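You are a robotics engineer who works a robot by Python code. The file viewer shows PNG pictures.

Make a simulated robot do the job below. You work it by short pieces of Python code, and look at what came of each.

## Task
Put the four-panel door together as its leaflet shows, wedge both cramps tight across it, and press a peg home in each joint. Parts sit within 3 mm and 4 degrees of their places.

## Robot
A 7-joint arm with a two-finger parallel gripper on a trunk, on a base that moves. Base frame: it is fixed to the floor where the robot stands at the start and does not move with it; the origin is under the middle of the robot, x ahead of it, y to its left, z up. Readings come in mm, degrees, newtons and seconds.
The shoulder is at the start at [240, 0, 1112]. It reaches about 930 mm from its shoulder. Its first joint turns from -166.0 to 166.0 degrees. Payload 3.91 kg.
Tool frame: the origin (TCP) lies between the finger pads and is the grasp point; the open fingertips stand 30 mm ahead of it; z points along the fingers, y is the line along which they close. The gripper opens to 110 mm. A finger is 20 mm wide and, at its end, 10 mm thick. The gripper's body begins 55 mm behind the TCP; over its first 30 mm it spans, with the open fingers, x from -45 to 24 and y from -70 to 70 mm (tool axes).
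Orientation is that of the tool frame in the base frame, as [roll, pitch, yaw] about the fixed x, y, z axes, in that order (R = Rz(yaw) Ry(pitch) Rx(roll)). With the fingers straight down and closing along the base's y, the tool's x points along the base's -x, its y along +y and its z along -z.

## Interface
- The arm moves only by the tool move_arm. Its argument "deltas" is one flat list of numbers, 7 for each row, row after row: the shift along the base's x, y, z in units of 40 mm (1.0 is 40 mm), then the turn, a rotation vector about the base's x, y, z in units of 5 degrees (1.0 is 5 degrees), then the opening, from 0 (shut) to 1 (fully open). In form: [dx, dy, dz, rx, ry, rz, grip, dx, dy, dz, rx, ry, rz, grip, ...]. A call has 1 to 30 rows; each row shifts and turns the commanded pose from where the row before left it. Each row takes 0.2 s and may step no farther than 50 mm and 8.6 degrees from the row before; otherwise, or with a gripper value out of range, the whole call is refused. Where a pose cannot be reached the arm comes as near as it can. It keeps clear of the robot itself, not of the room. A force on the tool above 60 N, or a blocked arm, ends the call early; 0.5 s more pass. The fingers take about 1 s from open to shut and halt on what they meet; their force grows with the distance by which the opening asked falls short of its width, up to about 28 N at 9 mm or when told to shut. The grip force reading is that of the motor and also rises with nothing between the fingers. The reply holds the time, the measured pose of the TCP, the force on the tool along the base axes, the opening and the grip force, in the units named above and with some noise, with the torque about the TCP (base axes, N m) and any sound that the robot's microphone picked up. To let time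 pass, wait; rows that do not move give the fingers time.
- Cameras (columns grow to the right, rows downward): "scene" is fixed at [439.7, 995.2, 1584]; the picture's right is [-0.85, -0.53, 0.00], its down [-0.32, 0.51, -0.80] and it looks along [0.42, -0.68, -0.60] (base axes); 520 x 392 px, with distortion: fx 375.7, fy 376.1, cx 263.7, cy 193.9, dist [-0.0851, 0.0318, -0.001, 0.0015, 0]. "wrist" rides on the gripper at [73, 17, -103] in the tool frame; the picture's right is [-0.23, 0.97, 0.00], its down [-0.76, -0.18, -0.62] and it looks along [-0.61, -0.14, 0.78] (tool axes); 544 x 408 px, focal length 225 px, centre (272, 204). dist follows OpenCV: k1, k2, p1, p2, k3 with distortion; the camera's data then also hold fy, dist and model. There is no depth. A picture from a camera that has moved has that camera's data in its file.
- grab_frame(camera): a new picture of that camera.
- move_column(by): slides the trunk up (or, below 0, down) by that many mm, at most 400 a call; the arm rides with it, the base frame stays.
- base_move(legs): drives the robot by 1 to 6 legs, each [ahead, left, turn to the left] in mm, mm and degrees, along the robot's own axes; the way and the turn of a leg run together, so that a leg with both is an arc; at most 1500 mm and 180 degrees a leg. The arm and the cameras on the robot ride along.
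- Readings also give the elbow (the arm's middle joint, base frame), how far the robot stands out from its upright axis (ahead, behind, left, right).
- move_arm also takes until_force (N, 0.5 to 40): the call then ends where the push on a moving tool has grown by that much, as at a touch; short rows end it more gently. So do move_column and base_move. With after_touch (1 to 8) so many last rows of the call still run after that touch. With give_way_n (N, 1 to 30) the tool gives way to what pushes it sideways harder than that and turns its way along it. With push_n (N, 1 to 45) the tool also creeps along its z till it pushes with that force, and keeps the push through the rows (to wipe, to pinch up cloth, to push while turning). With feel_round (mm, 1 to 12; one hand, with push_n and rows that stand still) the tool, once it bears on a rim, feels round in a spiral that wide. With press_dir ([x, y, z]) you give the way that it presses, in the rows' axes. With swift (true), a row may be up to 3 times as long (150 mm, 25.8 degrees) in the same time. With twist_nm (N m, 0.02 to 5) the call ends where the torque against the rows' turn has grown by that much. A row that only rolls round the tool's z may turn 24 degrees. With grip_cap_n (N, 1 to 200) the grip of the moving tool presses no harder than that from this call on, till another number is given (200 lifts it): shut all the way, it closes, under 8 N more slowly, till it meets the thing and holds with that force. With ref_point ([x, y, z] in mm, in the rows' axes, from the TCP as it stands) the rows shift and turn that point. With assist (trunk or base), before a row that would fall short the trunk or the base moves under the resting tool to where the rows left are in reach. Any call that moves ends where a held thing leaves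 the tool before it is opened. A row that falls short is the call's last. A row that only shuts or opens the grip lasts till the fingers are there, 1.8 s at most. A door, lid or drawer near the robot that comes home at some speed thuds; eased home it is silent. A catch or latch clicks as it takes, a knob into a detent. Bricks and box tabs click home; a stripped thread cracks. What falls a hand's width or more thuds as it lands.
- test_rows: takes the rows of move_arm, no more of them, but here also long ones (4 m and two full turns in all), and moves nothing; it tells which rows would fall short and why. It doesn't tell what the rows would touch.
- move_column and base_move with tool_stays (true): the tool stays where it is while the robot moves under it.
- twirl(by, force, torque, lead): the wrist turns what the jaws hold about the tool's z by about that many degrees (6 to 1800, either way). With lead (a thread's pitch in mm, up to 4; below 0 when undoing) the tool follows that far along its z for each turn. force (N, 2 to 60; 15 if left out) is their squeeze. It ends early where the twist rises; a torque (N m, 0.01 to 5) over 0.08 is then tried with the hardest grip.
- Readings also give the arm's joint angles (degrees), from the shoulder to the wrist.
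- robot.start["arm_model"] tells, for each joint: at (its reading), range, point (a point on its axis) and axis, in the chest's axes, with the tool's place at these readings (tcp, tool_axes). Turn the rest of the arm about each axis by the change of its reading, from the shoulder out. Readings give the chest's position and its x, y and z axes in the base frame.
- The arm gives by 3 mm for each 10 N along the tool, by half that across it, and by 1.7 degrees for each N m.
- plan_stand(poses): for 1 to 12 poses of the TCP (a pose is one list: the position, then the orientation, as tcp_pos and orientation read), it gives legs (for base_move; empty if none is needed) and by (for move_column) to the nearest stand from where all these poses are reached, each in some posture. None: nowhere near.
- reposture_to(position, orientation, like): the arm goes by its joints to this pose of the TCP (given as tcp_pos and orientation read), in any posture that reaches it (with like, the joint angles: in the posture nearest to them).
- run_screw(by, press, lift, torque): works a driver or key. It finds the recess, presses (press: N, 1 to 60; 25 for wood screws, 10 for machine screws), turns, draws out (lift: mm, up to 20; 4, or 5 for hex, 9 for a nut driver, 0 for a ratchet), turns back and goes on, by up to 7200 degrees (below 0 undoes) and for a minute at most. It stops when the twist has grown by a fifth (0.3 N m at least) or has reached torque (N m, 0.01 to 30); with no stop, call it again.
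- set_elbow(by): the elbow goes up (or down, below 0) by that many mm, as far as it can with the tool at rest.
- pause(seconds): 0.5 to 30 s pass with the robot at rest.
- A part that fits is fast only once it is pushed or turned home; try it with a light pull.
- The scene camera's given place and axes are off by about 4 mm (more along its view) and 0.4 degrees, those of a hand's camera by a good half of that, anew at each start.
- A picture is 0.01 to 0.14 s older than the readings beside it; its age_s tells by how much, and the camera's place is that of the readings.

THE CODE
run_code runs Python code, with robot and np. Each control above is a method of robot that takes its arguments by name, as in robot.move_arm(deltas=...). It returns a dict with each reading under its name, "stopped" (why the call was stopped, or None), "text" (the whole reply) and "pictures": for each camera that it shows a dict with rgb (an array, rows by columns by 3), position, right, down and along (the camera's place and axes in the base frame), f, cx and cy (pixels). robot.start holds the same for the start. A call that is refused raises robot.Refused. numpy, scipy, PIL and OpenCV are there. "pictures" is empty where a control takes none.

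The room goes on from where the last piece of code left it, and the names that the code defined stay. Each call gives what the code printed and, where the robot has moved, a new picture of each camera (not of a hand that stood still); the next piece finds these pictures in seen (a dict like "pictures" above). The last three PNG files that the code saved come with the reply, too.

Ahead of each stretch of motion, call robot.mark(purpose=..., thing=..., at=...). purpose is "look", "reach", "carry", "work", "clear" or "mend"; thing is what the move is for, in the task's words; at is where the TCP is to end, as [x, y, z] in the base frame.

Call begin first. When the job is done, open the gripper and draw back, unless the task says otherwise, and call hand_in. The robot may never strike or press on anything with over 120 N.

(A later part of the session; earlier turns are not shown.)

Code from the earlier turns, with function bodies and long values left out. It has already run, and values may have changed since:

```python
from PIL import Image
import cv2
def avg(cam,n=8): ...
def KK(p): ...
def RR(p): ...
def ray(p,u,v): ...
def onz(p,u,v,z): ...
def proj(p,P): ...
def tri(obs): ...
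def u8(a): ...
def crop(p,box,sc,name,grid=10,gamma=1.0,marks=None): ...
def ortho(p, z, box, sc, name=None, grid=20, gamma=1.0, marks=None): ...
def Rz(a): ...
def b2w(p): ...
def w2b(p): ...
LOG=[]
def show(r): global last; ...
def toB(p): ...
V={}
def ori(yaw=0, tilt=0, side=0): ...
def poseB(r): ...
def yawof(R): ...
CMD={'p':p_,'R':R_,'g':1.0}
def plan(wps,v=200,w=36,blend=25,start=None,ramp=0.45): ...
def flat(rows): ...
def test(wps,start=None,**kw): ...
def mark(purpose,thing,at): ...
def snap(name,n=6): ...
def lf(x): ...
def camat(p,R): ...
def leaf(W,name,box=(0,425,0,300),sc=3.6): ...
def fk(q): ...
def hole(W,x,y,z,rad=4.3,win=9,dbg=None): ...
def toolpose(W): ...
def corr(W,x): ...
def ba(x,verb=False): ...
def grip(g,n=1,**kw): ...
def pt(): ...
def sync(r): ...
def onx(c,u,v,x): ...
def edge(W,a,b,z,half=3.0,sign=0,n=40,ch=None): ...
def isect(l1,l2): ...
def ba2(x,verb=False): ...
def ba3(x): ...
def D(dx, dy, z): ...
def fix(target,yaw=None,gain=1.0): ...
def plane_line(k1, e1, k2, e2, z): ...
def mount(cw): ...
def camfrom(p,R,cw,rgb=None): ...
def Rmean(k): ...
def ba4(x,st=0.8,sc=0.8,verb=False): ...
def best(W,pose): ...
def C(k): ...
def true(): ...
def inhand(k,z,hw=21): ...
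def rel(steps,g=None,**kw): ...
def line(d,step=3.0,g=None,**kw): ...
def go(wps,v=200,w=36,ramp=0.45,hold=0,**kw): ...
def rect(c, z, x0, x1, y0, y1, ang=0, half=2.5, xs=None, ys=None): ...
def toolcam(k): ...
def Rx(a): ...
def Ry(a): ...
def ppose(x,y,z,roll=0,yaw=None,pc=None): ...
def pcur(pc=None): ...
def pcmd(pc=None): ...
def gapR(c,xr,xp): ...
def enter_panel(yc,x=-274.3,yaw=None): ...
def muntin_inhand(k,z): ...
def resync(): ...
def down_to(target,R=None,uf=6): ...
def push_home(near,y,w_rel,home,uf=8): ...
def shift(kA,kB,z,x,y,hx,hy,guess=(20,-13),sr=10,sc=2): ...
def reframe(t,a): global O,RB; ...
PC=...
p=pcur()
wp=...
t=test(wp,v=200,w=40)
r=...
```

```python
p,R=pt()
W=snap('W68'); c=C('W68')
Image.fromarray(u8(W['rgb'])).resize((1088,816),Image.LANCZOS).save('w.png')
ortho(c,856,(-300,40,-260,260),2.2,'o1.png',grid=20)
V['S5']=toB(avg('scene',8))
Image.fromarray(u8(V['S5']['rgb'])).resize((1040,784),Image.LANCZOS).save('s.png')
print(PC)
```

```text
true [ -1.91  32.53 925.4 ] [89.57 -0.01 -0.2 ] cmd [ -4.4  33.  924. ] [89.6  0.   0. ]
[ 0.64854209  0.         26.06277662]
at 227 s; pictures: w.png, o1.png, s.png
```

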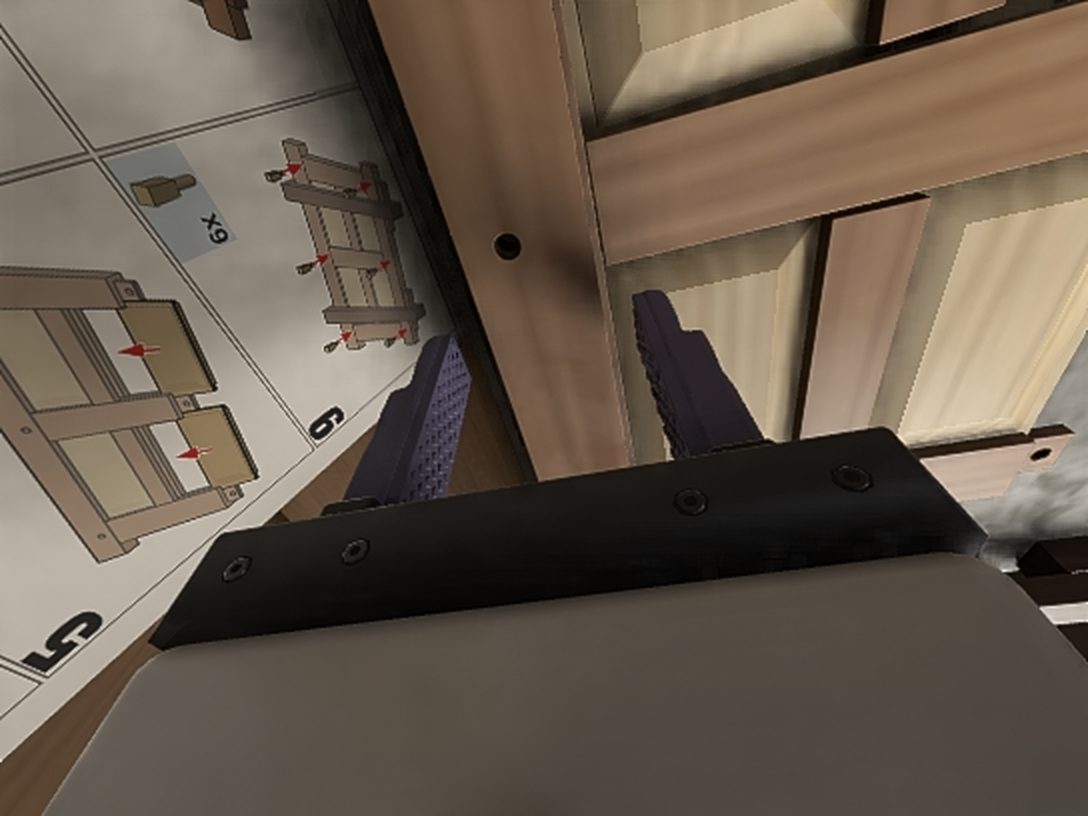

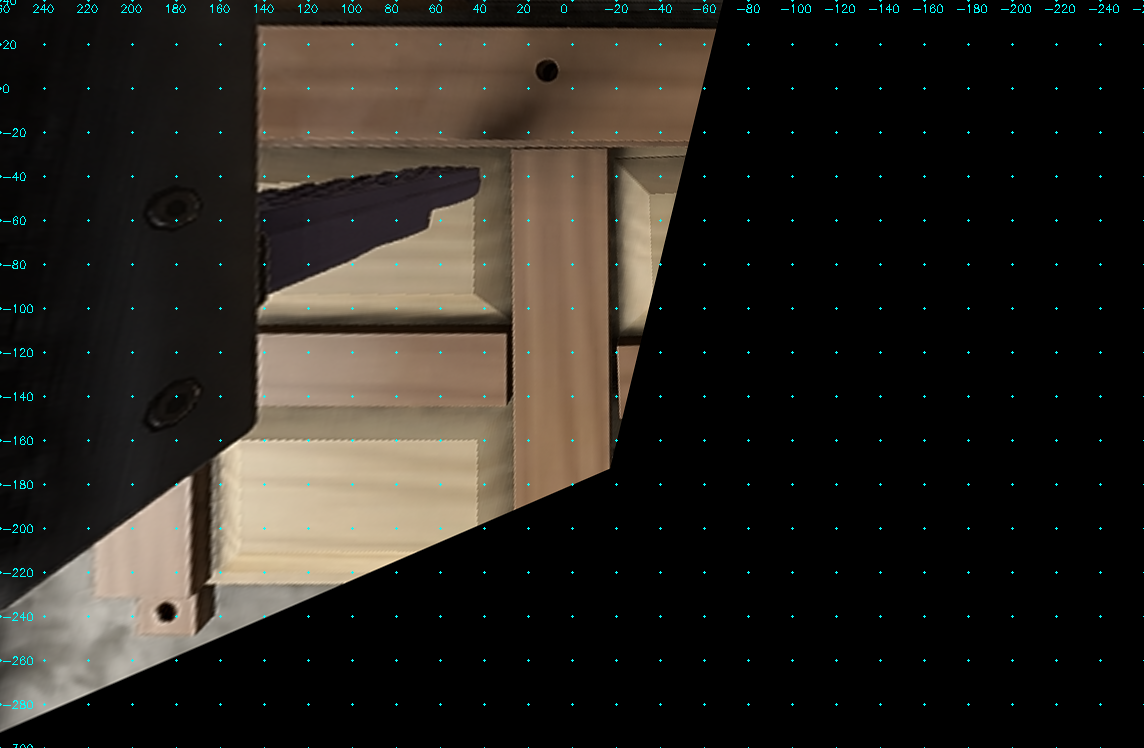

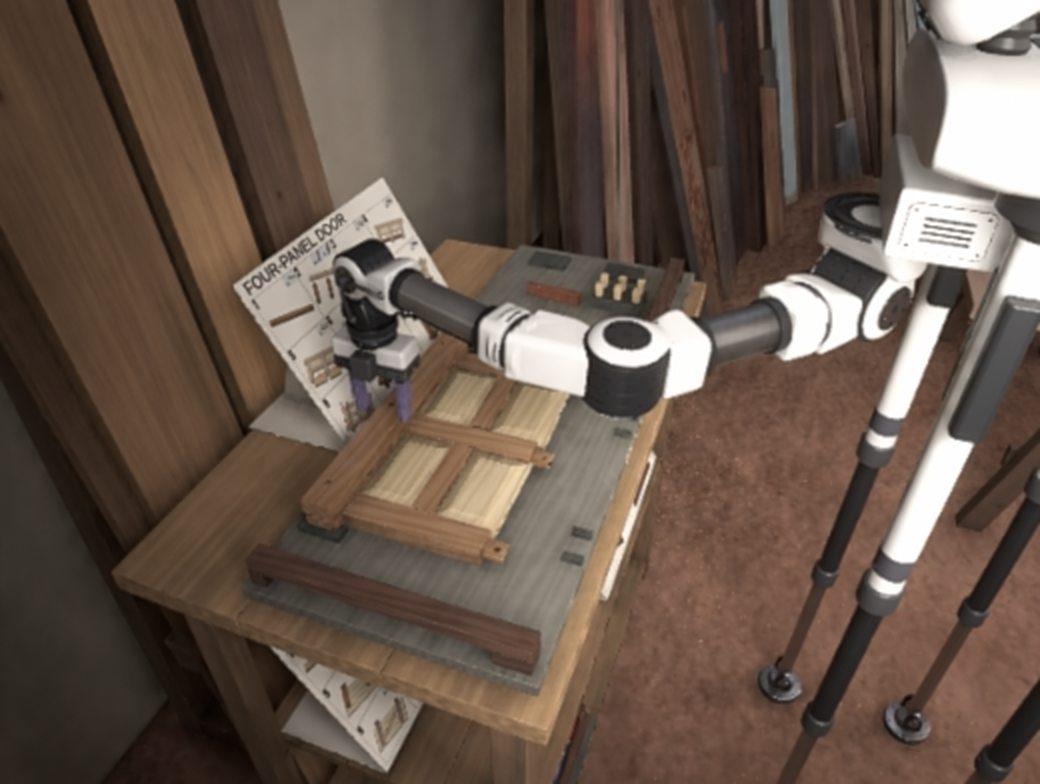

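```python
mark('reach','second stile',[-1.4,32,895.5])
r=down_to([-1.4,32,895.5],ori(89.7),uf=6); pt()
if not r['stopped']:
    r=grip(0.0); pt()
    W=snap('W69'); c=C('W69'); dbg=[]
    h,_=hole(c,3.2,1.8,886.6,dbg=dbg); print(h)
    ortho(c,886.6,(-50,50,-80,120),4,'o1.png',grid=10)
```

```text
d [  0.51  -0.53 -29.9 ]
stop: None | tcpB [ -2.1  32.3 894.6] ori [-179.8, 0.0, -78.2] | FB [-0.3  0.9  0.5] T [-0.02, 0.01, 0.0] | grip 58.9 0.2 | q [-52.1, 86.5, 87.0, 69.2, 94.5, 91.3, 73.8]
   rows 7
   true [ -2.4   31.8  894.57] [89.56  0.05 -0.19] cmd [ -1.4  32.  895.5] [89.7  0.   0. ]
stop: None | tcpB [ -1.9  32.1 894.6] ori [-179.8, 0.0, -78.2] | FB [ 0.9  0.  -0.1] T [-0.01, 0.01, 0.02] | grip 41.8 28.1 | q [-52.1, 86.5, 87.0, 69.1, 94.5, 91.3, 73.8]
   true [ -2.23  31.71 894.62] [89.56  0.05 -0.18] cmd [ -1.4  32.  895.5] [89.7  0.   0. ]
[  1.82669371   2.45231119 886.6       ]
at 230 s; pictures: scene, wrist, o1.png
```

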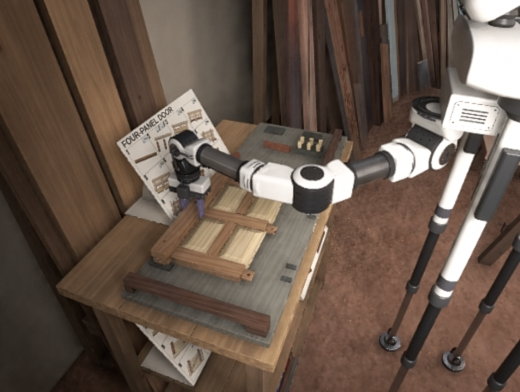

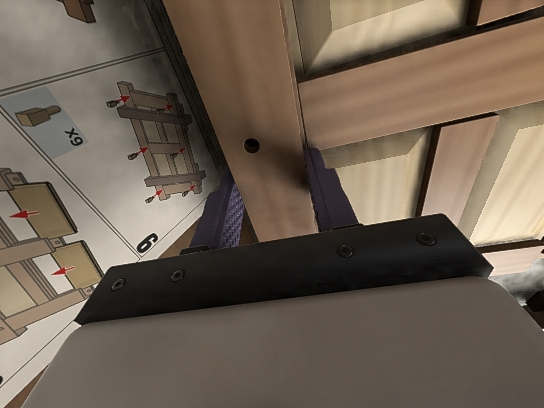

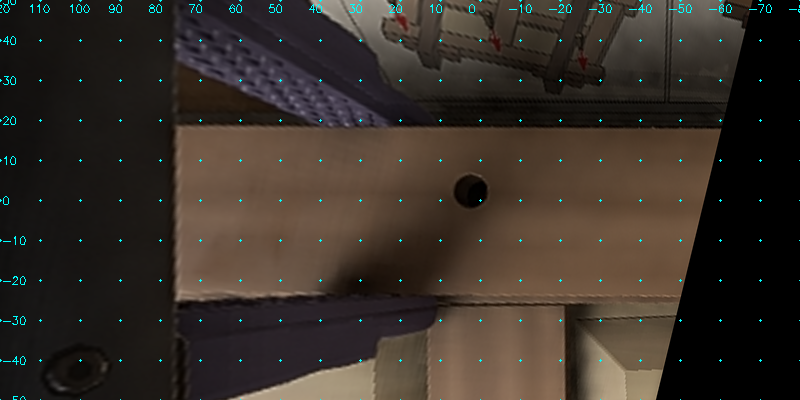

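```python
p,R=true(); PC=R.T@(h-p); print(PC); resync()
tp,tR=ppose(-277,3,872,yaw=89.8)
mark('carry','second stile',ppose(-277,3,862.6,yaw=89.8)[0])
p=CMD['p'].copy()
wps=[(p+[0,0,22],None,0,80),([-60,p[1],p[2]+28],None,0),([tp[0]+25,tp[1],p[2]+28],tR,0,170),([tp[0],tp[1],p[2]+20],tR,0,90),(tp,tR,0,70)]
test(wps)
r=go(wps); pt(); print(pcur())
W=snap('W70'); c=C('W70')
ortho(c,854.6,(-320,-160,-60,240),3.6,'o1.png',grid=10)
V['S6']=toB(avg('scene',10))
ortho(C('S6'),854.6,(-350,40,-260,260),2.0,'o2.png',grid=20)
```

```text
[29.21582322 -4.25796298  8.05685984]
15 rows: every row is in reach
stop: None | tcpB [-279.5   32.8  878.2] ori [-180.0, 0.2, -78.1] | FB [ 0.2  0.7 -2.8] T [0.09, -0.02, 0.0] | grip 41.8 27.4 | q [-95.0, 82.7, 91.1, 128.0, 96.7, 93.7, 57.9]
   rows 15
   true [-279.58   33.28  878.16] [89.56 -0.15  0.01] cmd [-281.16   32.23  880.06] [89.8  0.   0. ]
[-275.54668027    4.04996818  870.03242972]
at 233 s; pictures: scene, wrist, o1.png, o2.png
```

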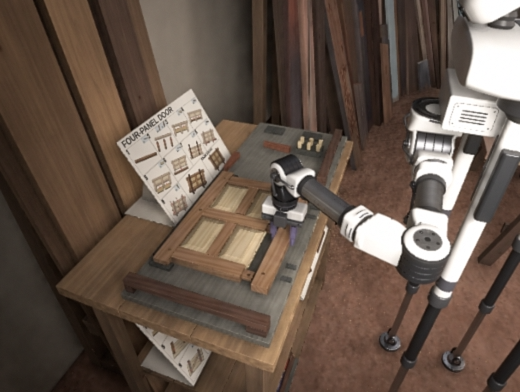

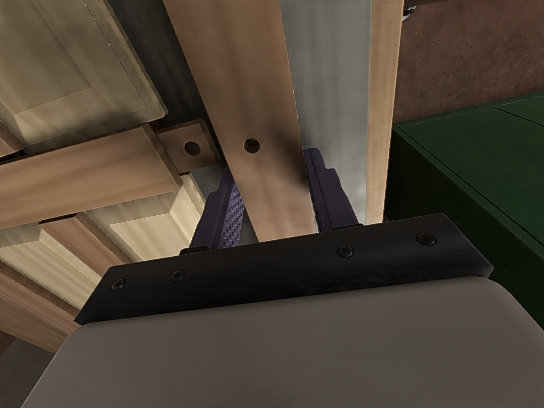

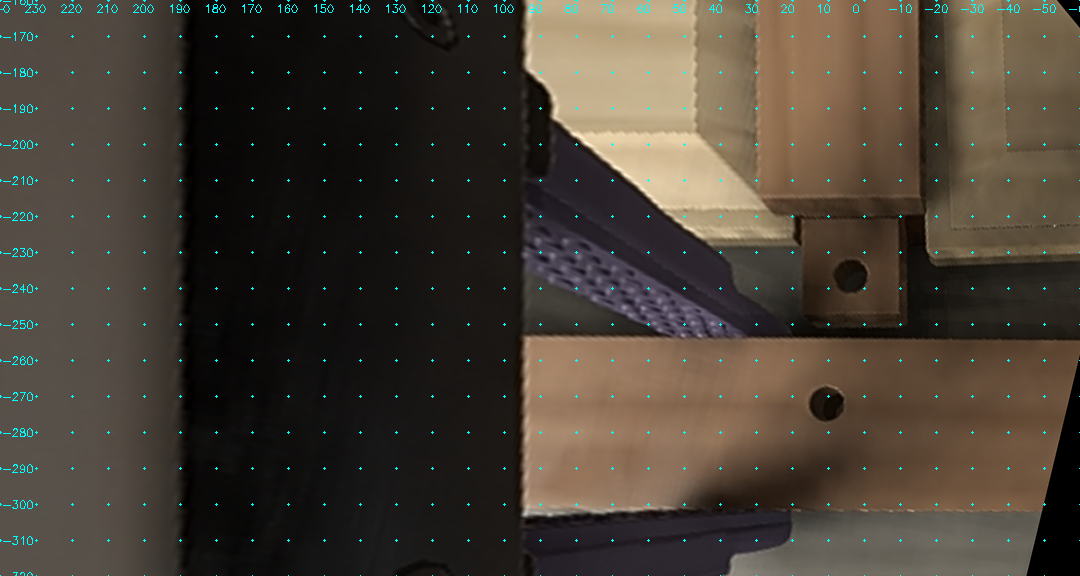

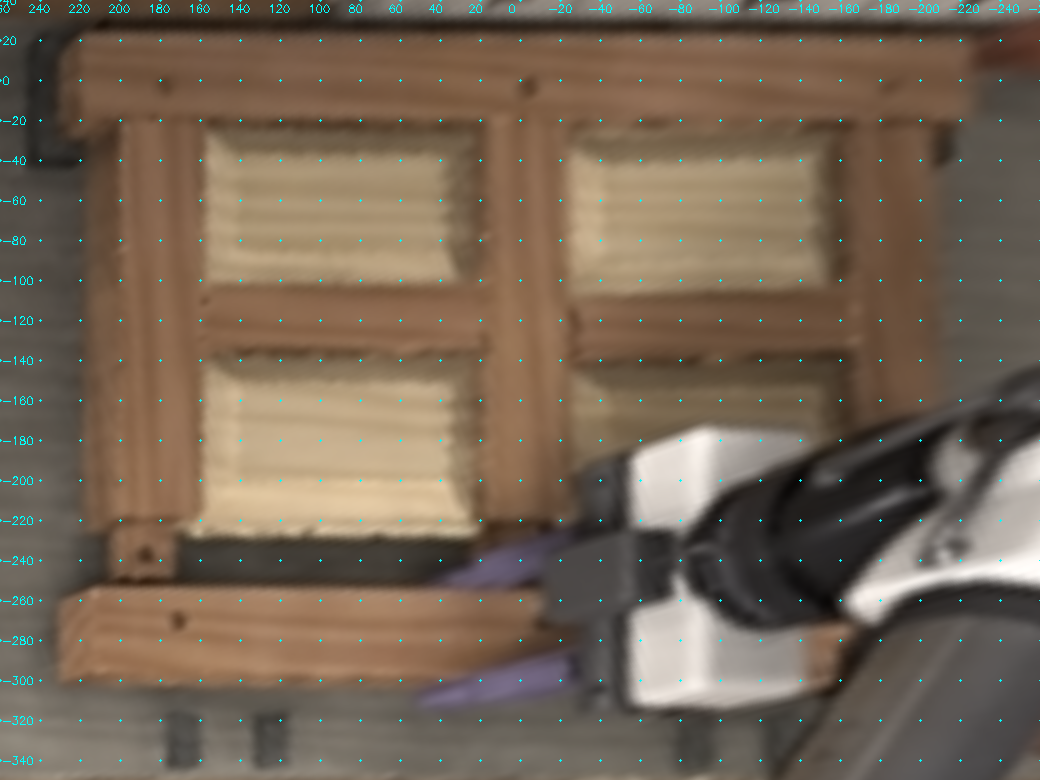

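```python
dbg=[]
hm,_=hole(c,-236.7,3.8,854.6,dbg=dbg); hs,_=hole(c,-275.5,4,870.0,dbg=dbg); print(hm,hs)
tp,tR=ppose(-274.0,2.0,860.5,yaw=91.0)
r=down_to(tp,tR,uf=5); pt(); print(pcur())
W=snap('W71'); c=C('W71')
ortho(c,854.6,(-310,-190,-60,100),6,'o1.png',grid=10)
```

```text
[-236.61599078    3.93393587  854.6       ] [-275.35682504    3.92205421  870.        ]
   d [ 0.81 -2.14 -9.61]
stop: stopped in row 3: the force on the tool changed by as much as was asked; the commanded pose now lies on the row's line, as far along as the tool got | tcpB [-279.6   31.8  869.6] ori [-179.9, 0.0, -76.6] | FB [ 0.5  0.1 -4.1] T [0.08, -0.03, 0.01] | grip 41.8 27.8 | q [-94.9, 82.2, 91.9, 127.9, 97.4, 93.2, 56.2]
   rows 3
   true [-279.97   31.28  870.75] [91.18  0.01 -0.08] cmd [-279.97   31.28  870.75] [91.18  0.01 -0.08]
[-275.09995924    2.15763326  862.70490279]
at 235 s; pictures: scene, wrist, o1.png
```

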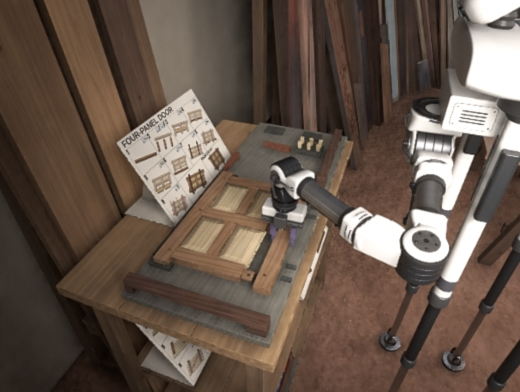

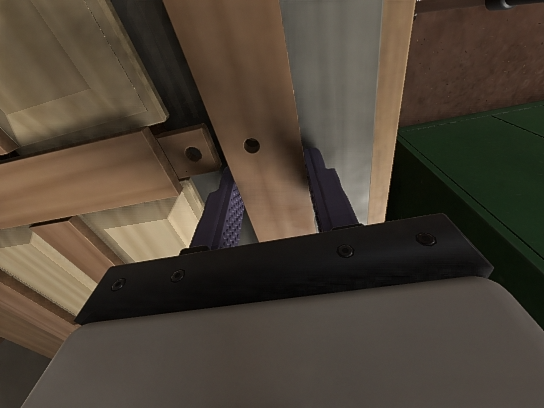

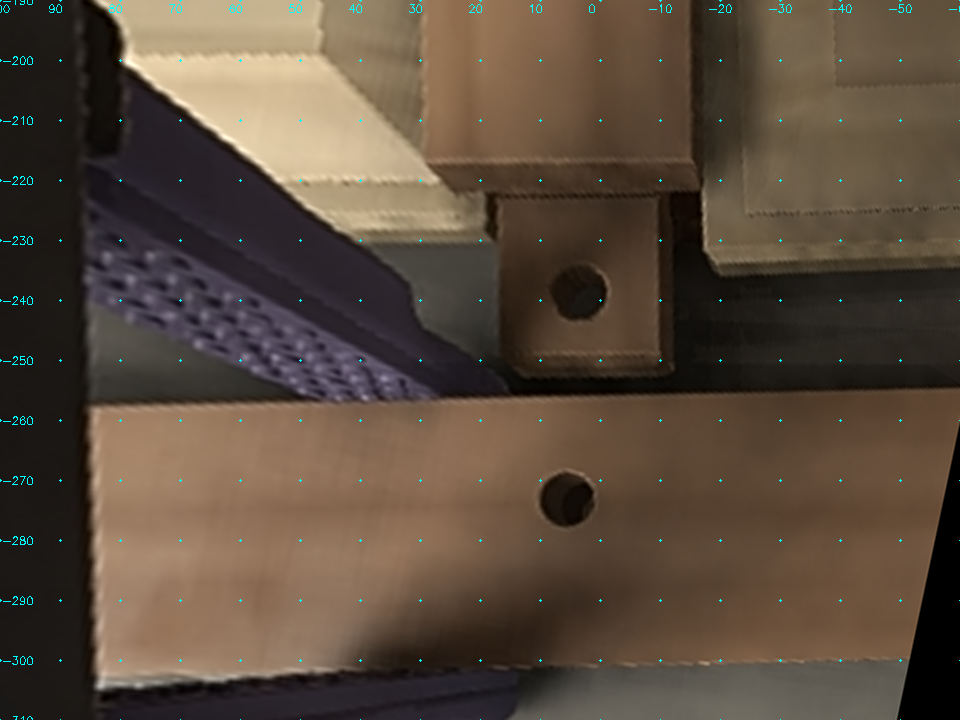

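```python
r=robot.pause(seconds=0.6); show(r); pt()
W=snap('W72'); c=C('W72')
hm,_=hole(c,-238,3.8,854.6); hs,_=hole(c,-275.1,2.2,862.7); print(hm,hs,hs-hm, pcur())
```

```text
stop: None | tcpB [-279.5   31.8  869.6] ori [-179.9, 0.0, -76.6] | FB [ 0.4  1.  -2.5] T [0.09, 0.01, -0.01] | grip 41.8 27.7 | q [-94.9, 82.2, 91.9, 127.9, 97.4, 93.2, 56.2]
   true [-279.91   31.37  870.79] [91.18  0.01 -0.07] cmd [-279.97   31.28  870.75] [91.18  0.01 -0.08]
[-238.48490102    3.87015696  854.6       ] [-274.87147228    2.13272867  862.7       ] [-36.38657126  -1.73742829   8.1       ] [-275.04126349    2.24731418  862.74869537]
at 235 s; pictures: scene, wrist
```

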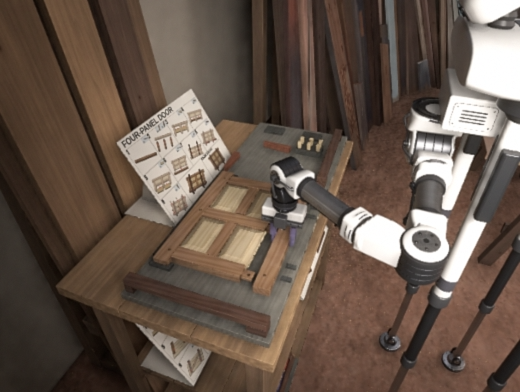

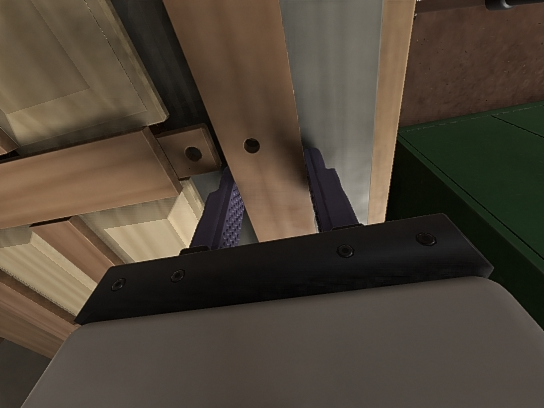

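```python
mark('work','second stile',ppose(-258,4.6,862.6,yaw=89.8)[0])
r=rel([(1.5,0,-0.7),(2,0,0),(2,0,0),(0.5,1.5,0),(2,0.2,0),(2,0,0)],until_force=8); pt()
W=snap('W73'); c=C('W73')
q=pcur(); hs,_=hole(c,q[0],q[1],862.6); print(q,hs)
hm,_=hole(c,-238,3.8,854.6); print(hm,hs-hm)
```

```text
stop: stopped in row 3: the force on the tool changed by as much as was asked; the commanded pose now lies on the row's line, as far along as the tool got | tcpB [-278.7   30.5  869.7] ori [-179.9, 0.0, -76.6] | FB [ 0.3 -0.3 -2.8] T [0.06, 0.01, 0.03] | grip 41.8 28.1 | q [-94.8, 82.2, 91.9, 127.8, 97.4, 93.1, 56.2]
   true [-278.18   30.67  870.53] [91.15  0.03 -0.09] cmd [-278.18   31.28  870.05] [91.18  0.01 -0.08]
[-273.32690724    1.54021544  862.49620614] [-273.16325114    1.36020519  862.6       ]
[-237.57140039    3.21309778  854.6       ] [-35.59185075  -1.85289259   8.        ]
at 236 s; pictures: scene, wrist
```

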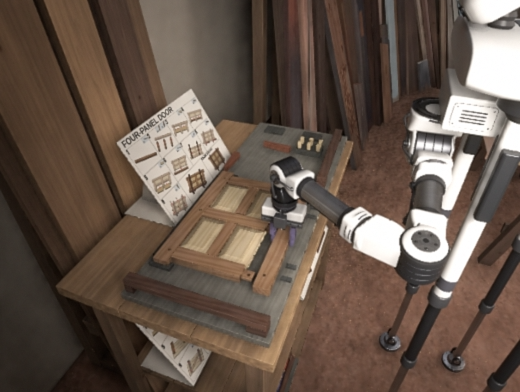

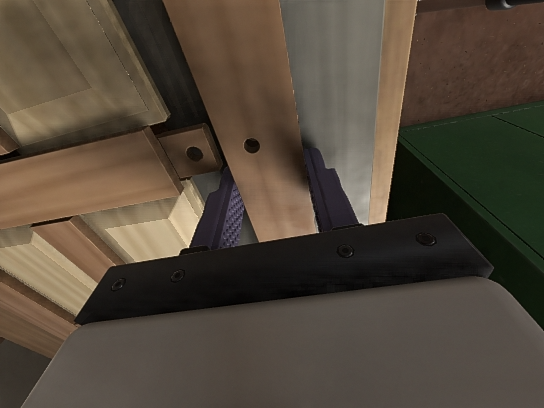

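```python
print(LOG[-1]); print(LOG[-3])
V['S7']=toB(avg('scene',10))
ortho(C('S7'),854.6,(-350,40,-260,260),2.0,'o2.png',grid=20)
crop(V['W73'],(120,0,380,260),4,'w.png') if False else Image.fromarray(u8(V['W73']['rgb'])[0:260,100:400]).resize((1200,1040),Image.LANCZOS).save('w.png')
```

```text
t: 236.5
tcp_pos: [794.8, 316.5, 869.7]
orientation: [-179.9, 0.0, -76.6]
ft_force: [0.4, -0.2, -2.8]
wrist_torque: [0.06, 0.01, 0.03]
grip_width: 41.8
grasp_force: 28.1
joint angles: [-94.8, 82.2, 91.9, 127.8, 97.4, 93.1, 56.2]
elbow: [447.9, 409.6, 1064.7]
joints allow a turn about the tool's z of: [110.0, -230.0]
trunk travel left (down, up): [-625.0, 57.0]
robot x, y, heading: [284.2, 6.3, 12.6]
stands out: [623.0, 340.0, 429.0, 340.0]
chest position: [419.9, 36.9, 1110.3]
chest axes: [[0.9761, 0.2172, -0.0002], [-0.2172, 0.9761, 0.0], [0.0002, 0.0001, 1.0]]
stopped in row 3: the force on the tool changed by as much as was asked; the commanded pose now lies on the row's line, as far along as the tool got
t: 234.8
tcp_pos: [793.6, 317.5, 869.6]
orientation: [-179.9, 0.0, -76.6]
ft_force: [0.5, 0.2, -4.1]
wrist_torque: [0.08, -0.03, 0.01]
grip_width: 41.8
grasp_force: 27.8
joint angles: [-94.9, 82.2, 91.9, 127.9, 97.4, 93.2, 56.2]
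elbow: [445.7, 409.0, 1058.2]
joints allow a turn about the tool's z of: [110.0, -230.0]
trunk travel left (down, up): [-625.0, 57.0]
robot x, y, heading: [284.2, 6.3, 12.6]
stands out: [622.0, 340.0, 429.0, 340.0]
chest position: [419.8, 36.9, 1110.2]
chest axes: [[0.9761, 0.2171, -0.0001], [-0.2171, 0.9761, 0.0], [0.0, 0.0001, 1.0]]
stopped in row 3: the force on the tool changed by as much as was asked; the commanded pose now lies on the row's line, as far along as the tool got
at 236 s; pictures: o2.png, w.png
```

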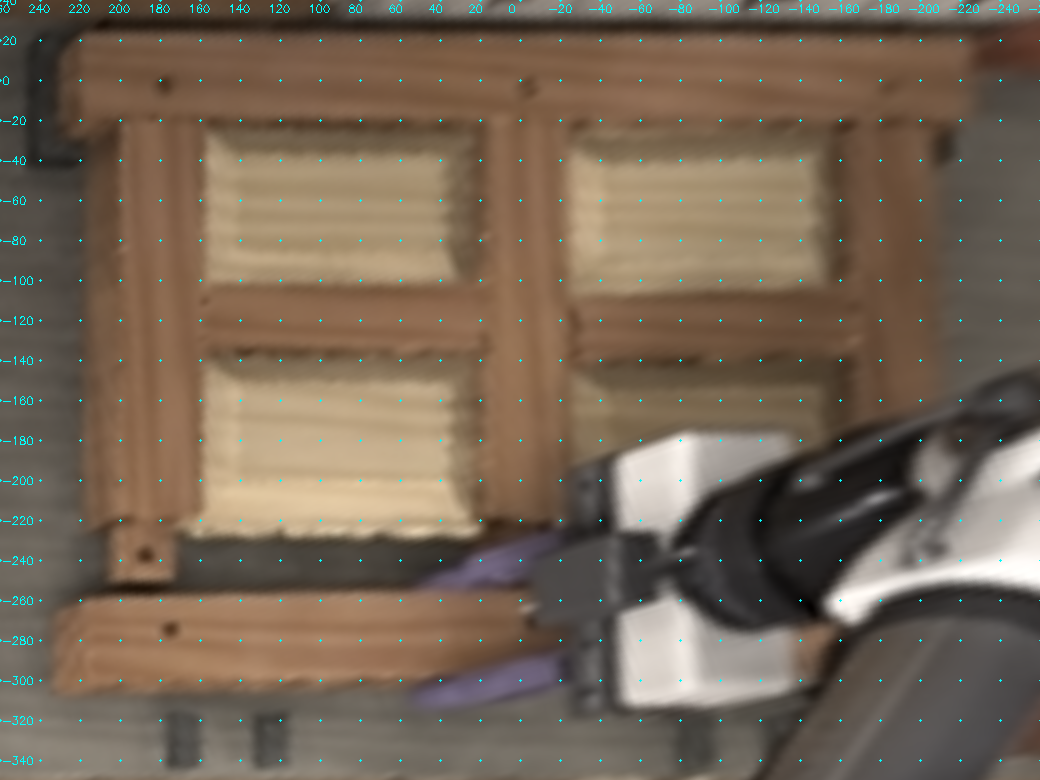

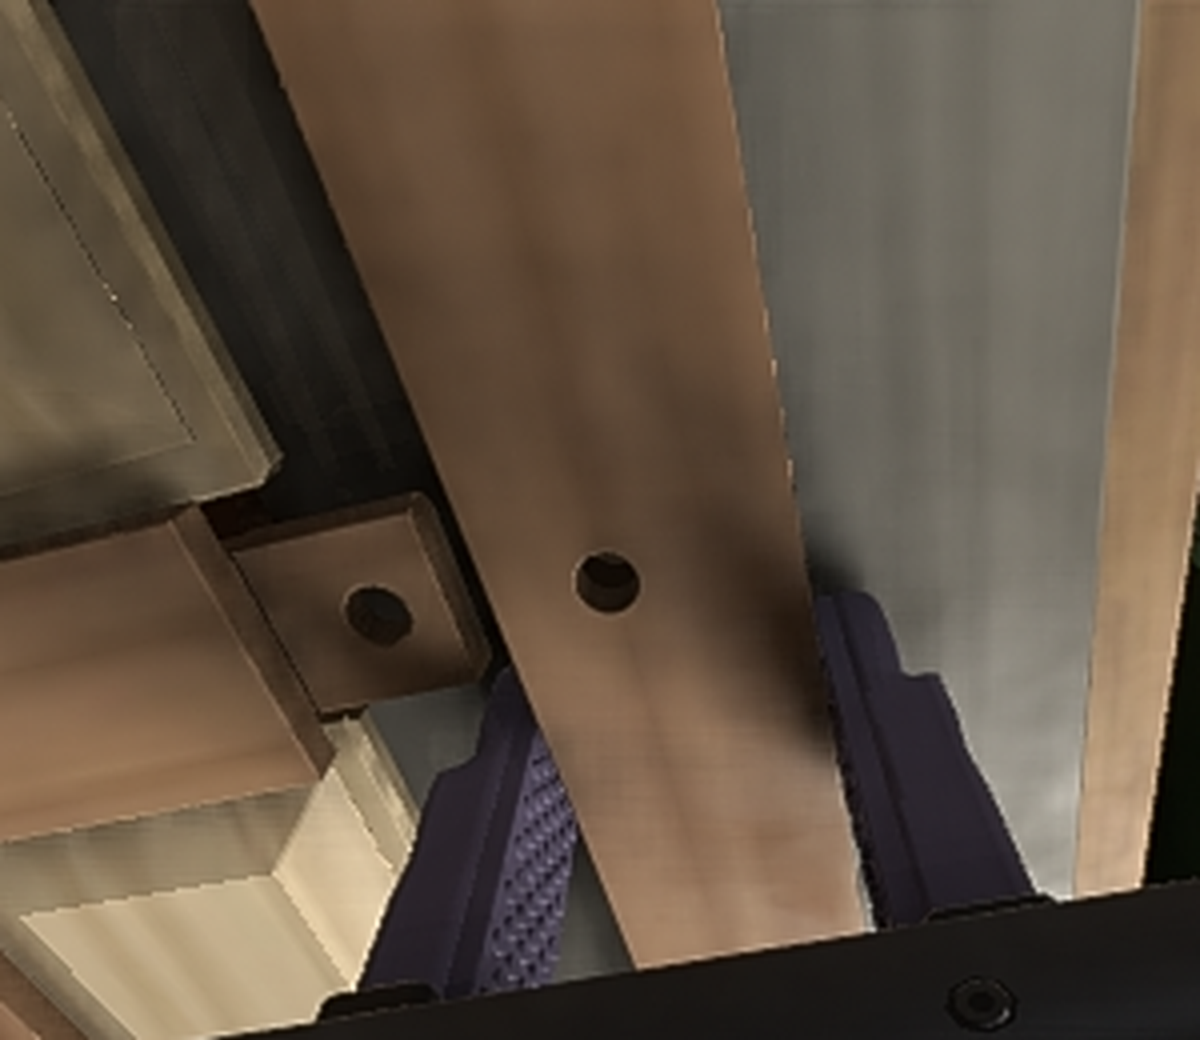

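```python
print([k for k in V if k.startswith('S')])
V['S7']=toB(avg('scene',30))
a=ortho(C('S7'),862.6,(-280,30,-240,-100),3.4,grid=10)
b=ortho(C('S5'),862.6,(-280,30,-240,-100),3.4,grid=10)
d=ortho(C('S4'),862.6,(-280,30,-240,-100),3.4,grid=10)
Image.fromarray(np.hstack([a,b,d])).save('o1.png')
```

```text
['S0', 'S1', 'S2', 'S3', 'S4', 'S5', 'S6', 'S7']
at 236 s; pictures: o1.png
```

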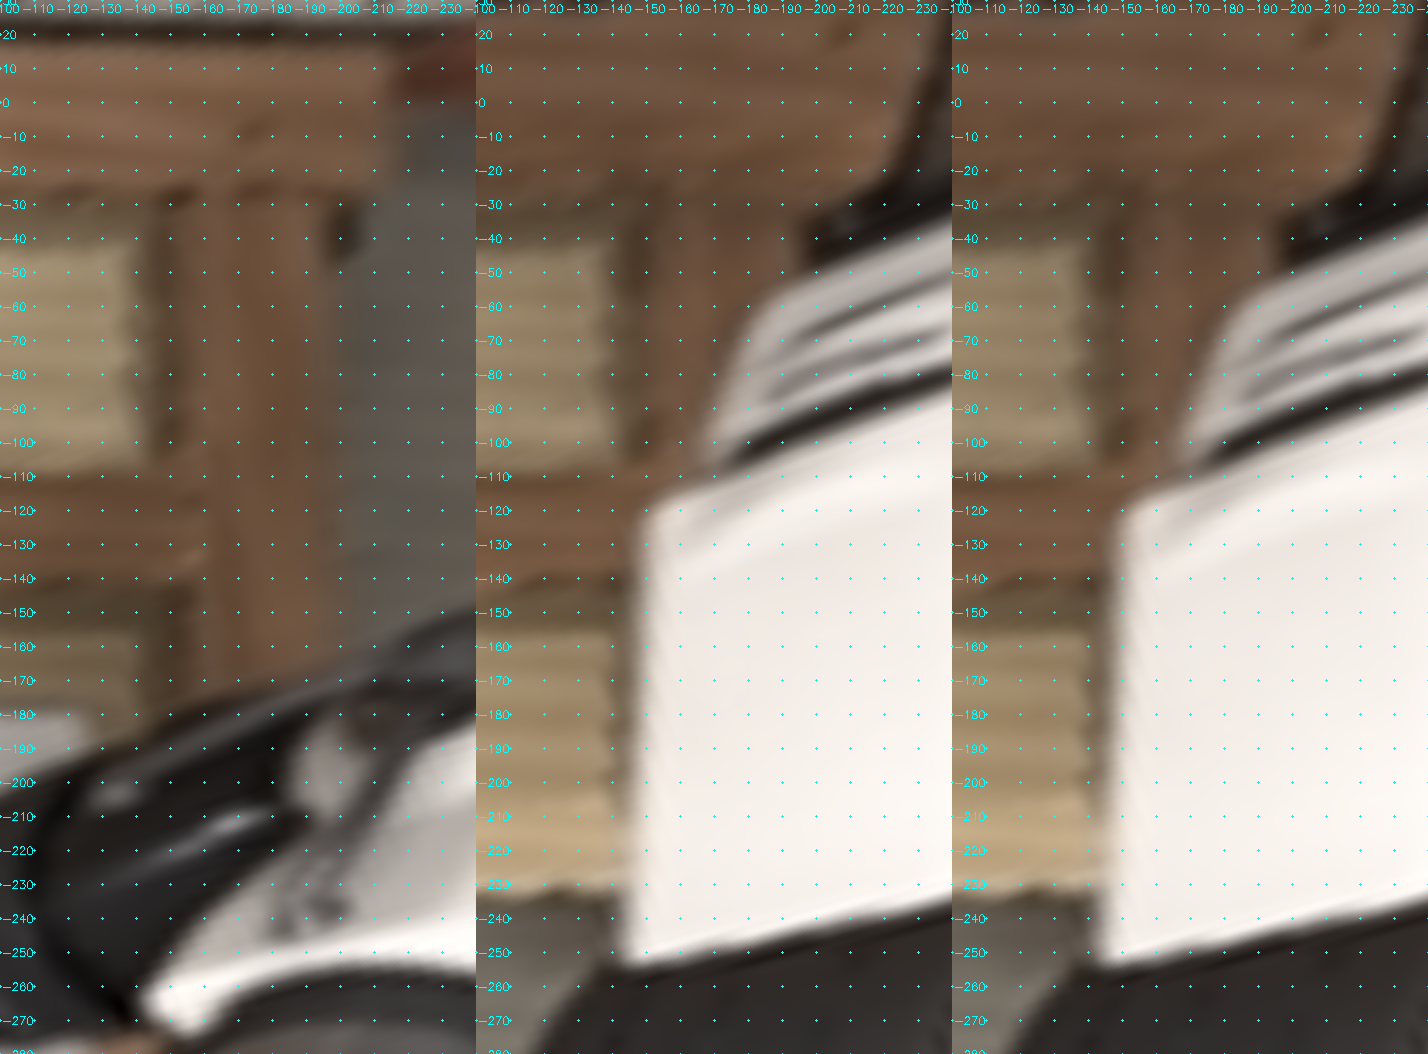

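```python
cs=C('S7')
def rep(nm,e):
    a,b,m=e; ang=np.degrees(np.arctan2(-(b[1]-a[1]),-(b[0]-a[0]))); 
    print(nm,a.round(1),b.round(1),'ang',round(ang,2),'res',round(m,2),' y@-238',round(a[1]+(b[1]-a[1])*(-238.5-a[0])/(b[0]-a[0]),1),' y@-25',round(a[1]+(b[1]-a[1])*(-25-a[0])/(b[0]-a[0]),1))
rep('right rail outer',edge(cs,(-55,-198),(-160,-198),862.6,half=6,ch=[1,0,-1]))
rep('right rail outer',edge(cs,(-55,-198),(-160,-198),862.6,half=6,ch=[1,-0.5,-0.5]))
for k in ['S6','S3','S2']:
    try: rep(k+' right rail outer',edge(C(k),(-55,-198),(-160,-198),862.6,half=6,ch=[1,0,-1]))
    except Exception as ex: print(ex)
rep('mid rail right',edge(cs,(-35,-18),(-215,-18),862.6,half=5,ch=[1,-1,0]))
rep('left rail right',edge(cs,(-35,163),(-215,164),862.6,half=5,ch=[1,-1,0]))
Image.fromarray(u8(V['S3']['rgb'])).resize((1040,784),Image.LANCZOS).save('s.png')
```

```text
right rail outer [ -55.  -196.4] [-160.  -199.5] ang 1.71 res 0.25  y@-238 -201.9  y@-25 -195.5
right rail outer [ -55.  -196.3] [-160.  -199.6] ang 1.77 res 0.18  y@-238 -202.0  y@-25 -195.4
S6 right rail outer [ -55. -197.] [-160.  -198.9] ang 1.0 res 0.19  y@-238 -200.2  y@-25 -196.5
S3 right rail outer [ -55. -204.] [-160. -204.] ang -0.0 res 0.0  y@-238 -204.0  y@-25 -204.0
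S2 right rail outer [ -55. -204.] [-160. -204.] ang -0.0 res 0.0  y@-238 -204.0  y@-25 -204.0
mid rail right [-35.  -14.9] [-215.   -14.9] ang -0.02 res 0.59  y@-238 -14.9  y@-25 -14.9
left rail right [-35.  164.8] [-215.   166.4] ang -0.52 res 0.25  y@-238 166.7  y@-25 164.7
at 236 s; pictures: s.png
```

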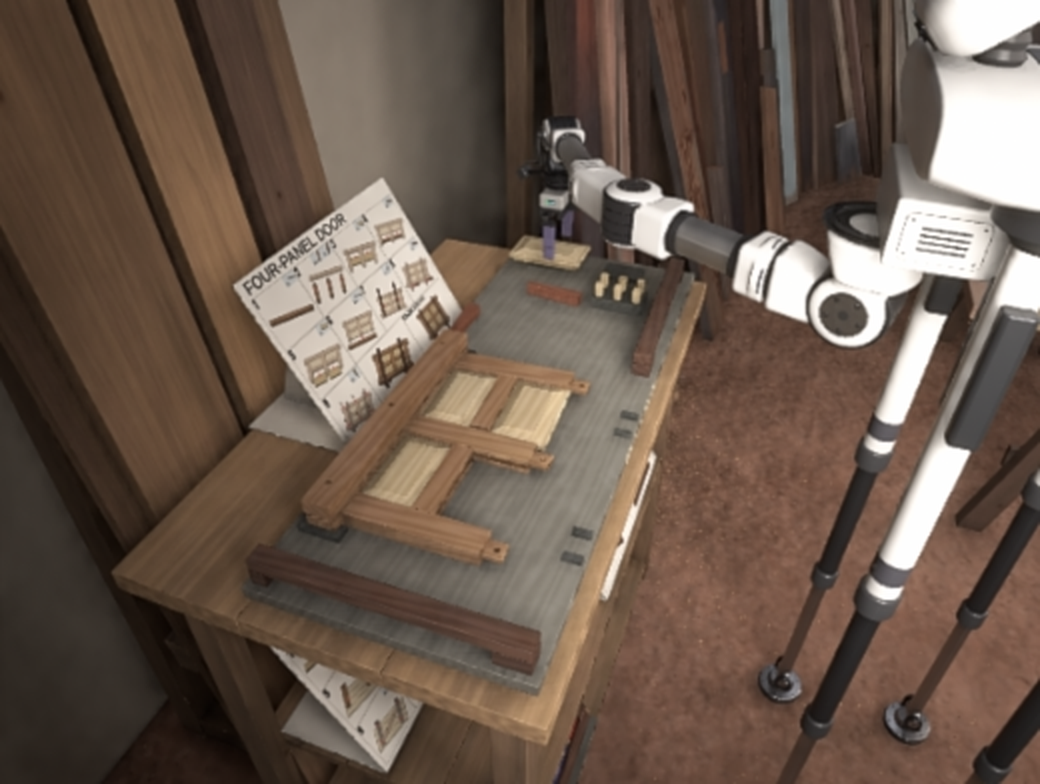

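```python
print(V['S3']['position'],V['S7']['position'])
S3=dict(V['S7']); S3['rgb']=V['S3']['rgb']; V['S3b']=S3
a=ortho(C('S3b'),854.6,(-280,30,-240,-100),3.4,grid=10)
b=ortho(C('S3b'),862.6,(-280,30,-240,-100),3.4,grid=10)
d=ortho(C('S7'),862.6,(-280,30,-240,-100),3.4,grid=10)
Image.fromarray(np.hstack([a,b,d])).save('o1.png')
for k in ['S3b','S6','S7']:
    rep(k+' right rail outer',edge(C(k),(-55,-198),(-160,-198),862.6,half=6,ch=[1,0,-1]))
rep('S3b long',edge(C('S3b'),(-55,-198),(-215,-198),862.6,half=6,ch=[1,0,-1]))
for y in (186,4,-179): print(hole(C('S3b'),-238,y,854.6)[0])
```

```text
[-467.56309498  754.90839326 1584.        ] [-481.66178316  769.11735403 1584.        ]
S3b right rail outer [ -55.  -196.8] [-160.  -199.9] ang 1.66 res 0.16  y@-238 -202.1  y@-25 -196.0
S6 right rail outer [ -55. -197.] [-160.  -198.9] ang 1.0 res 0.19  y@-238 -200.2  y@-25 -196.5
S7 right rail outer [ -55.  -196.4] [-160.  -199.5] ang 1.71 res 0.25  y@-238 -201.9  y@-25 -195.5
S3b long [ -55.  -196.6] [-215. -202.] ang 1.96 res 0.21  y@-238 -202.8  y@-25 -195.5
[-237.14389022  188.16606961  854.6       ]
[-232.02984483   -4.0525      854.6       ]
[-239.97320813 -181.49751777  854.6       ]
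at 236 s; pictures: o1.png
```

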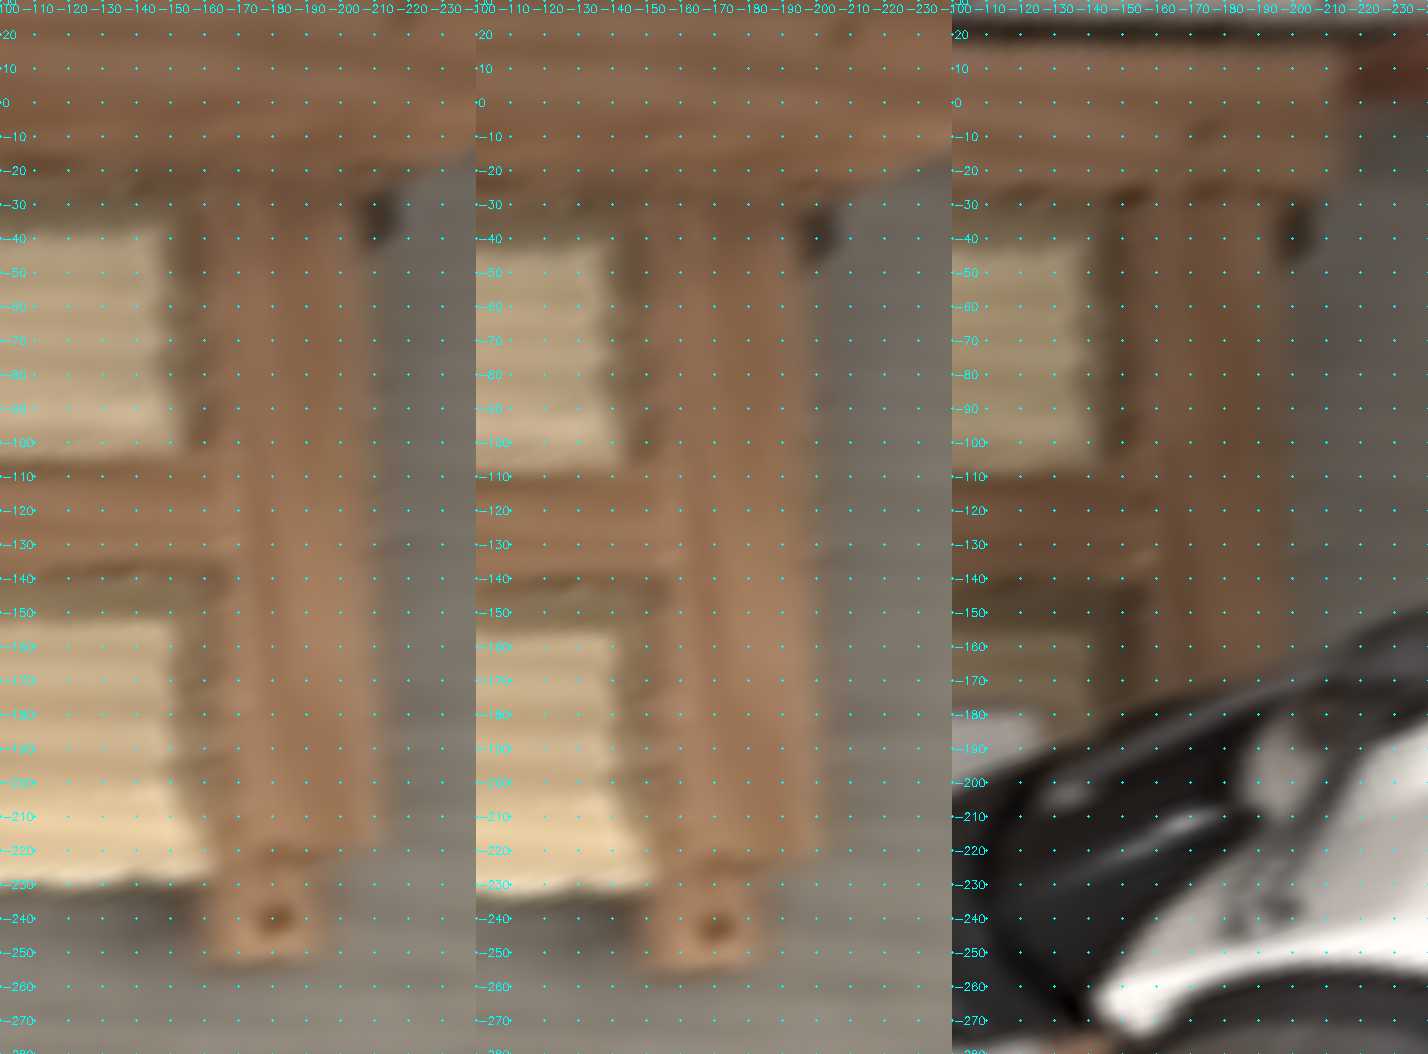

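```python
r=rel([(-0.4,-2,0),(0,-2,0),(1.8,0,0),(1.8,0,0),(1.8,0,0)],until_force=8); pt()
W=snap('W74'); c=C('W74')
q=pcur(); hs,_=hole(c,q[0],q[1],862.6); print(q,hs)
hm,_=hole(c,-238,3.8,854.6); print(hm,hs-hm)
```

```text
stop: None | tcpB [-274.9   26.4  872.1] ori [180.0, -0.1, -76.9] | FB [-0.2 -0.2 -3.5] T [0.1, 0.01, -0.1] | grip 41.8 28.3 | q [-93.8, 82.2, 91.9, 127.5, 97.3, 93.1, 55.7]
   true [-274.99   26.14  871.41] [90.89  0.13 -0.03] cmd [-273.18   27.28  870.05] [91.18  0.01 -0.08]
[-270.27489763   -3.02476952  863.42089639] [-269.97448877   -2.83977685  862.6       ]
[-238.27369274    3.24895795  854.6       ] [-31.70079604  -6.08873481   8.        ]
at 238 s; pictures: scene, wrist
```

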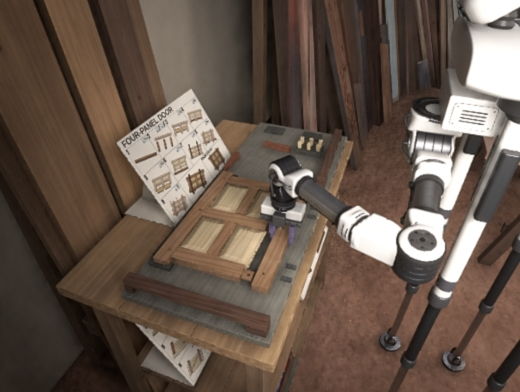

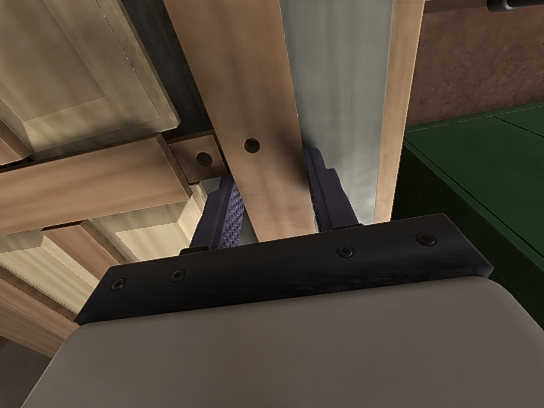

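```python
def stile_ang(c,q):
    e=edge(c,(q[0]-25.7,q[1]-55),(q[0]-25.7,q[1]+20),862.6,half=3,ch=[1,0,-1]); a,b,m=e
    e2=edge(c,(q[0]+16.3,q[1]-55),(q[0]+16.3,q[1]+60),862.6,half=3,ch=[1,0,-1]); a2,b2,m2=e2
    return [round(-np.degrees(np.arctan2(b[0]-a[0],b[1]-a[1])),2),round(m,2),round(-np.degrees(np.arctan2(b2[0]-a2[0],b2[1]-a2[1])),2),round(m2,2)]
print('W72',stile_ang(C('W72'),[-274.9,2.1]),'W74',stile_ang(c,hs))
r=go([(CMD['p']+[1.0,0.8,-0.6],ori(91.5),None,6)],ramp=0.2,until_force=8,hold=2); pt()
W=snap('W75'); c=C('W75')
q=pcur(); hs,_=hole(c,q[0],q[1],862.6); print(q,hs,stile_ang(c,hs))
hm,_=hole(c,-238,3.8,854.6); print(hm,hs-hm)
```

```text
W72 [np.float64(1.27), 0.05, np.float64(1.2), 0.04] W74 [np.float64(0.9), 0.04, np.float64(0.87), 0.04]
stop: None | tcpB [-272.8   28.   870.4] ori [-179.9, -0.1, -77.0] | FB [-0.7 -2.3  0.1] T [-0.05, 0.03, -0.26] | grip 41.8 28.1 | q [-93.6, 82.2, 91.9, 127.1, 97.3, 93.0, 56.0]
   rows 5
   true [-273.29   27.65  870.12] [90.85  0.16 -0.07] cmd [-272.18   28.08  869.45] [91.5  0.   0. ]
[-268.58885812   -1.51719558  862.1492369 ] [-268.53388033   -1.88069973  862.6       ] [np.float64(0.87), 0.04, np.float64(0.81), 0.04]
[-238.47903928    3.21224814  854.6       ] [-30.05484105  -5.09294786   8.        ]
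at 239 s; pictures: scene, wrist
```

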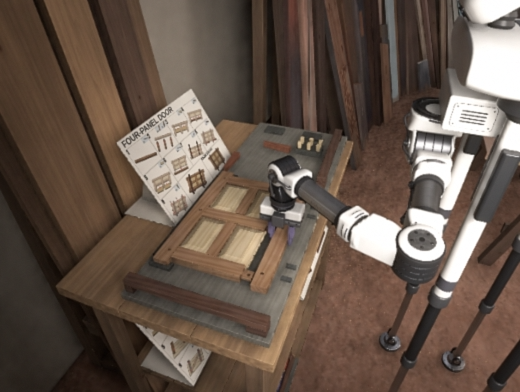

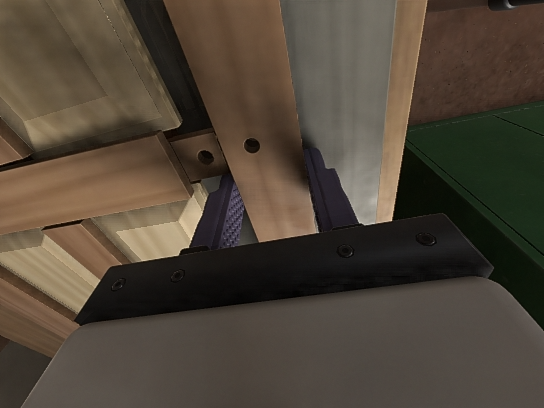

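```python
ks=[k for k in V if k.startswith('W')]
print(ks)
ims=[cv2.putText(cv2.resize(u8(V[k]['rgb']),(272,204)).copy(),k,(4,16),0,0.6,(0,255,255),2) for k in ks[:25]]
while len(ims)%5: ims.append(np.zeros_like(ims[0]))
Image.fromarray(np.vstack([np.hstack(ims[i:i+5]) for i in range(0,len(ims),5)])).save('o1.png')
```

```text
['W0', 'W1', 'W2', 'W3', 'W4', 'W5', 'W6', 'W7', 'W8', 'W9', 'W10', 'W11', 'W12', 'W13', 'W14', 'W15', 'W16', 'W17', 'W18', 'W19', 'W20', 'W21', 'W22', 'W23', 'W24', 'W25', 'W26', 'W27', 'W28', 'W29', 'W30', 'W31', 'W32', 'W33', 'W34', 'W35', 'W36', 'W37', 'W38', 'W39', 'W40', 'W41', 'W42', 'W43', 'W44', 'W45', 'W46', 'W47', 'W48', 'W49', 'W50', 'W51', 'W52', 'W53', 'W54', 'W55', 'W56', 'W57', 'W58', 'W59', 'W60', 'W61', 'W62', 'W63', 'W64', 'W65', 'W66', 'W67', 'W68', 'W69', 'W70', 'W71', 'W72', 'W73', 'W74', 'W75']
at 239 s; pictures: o1.png
```

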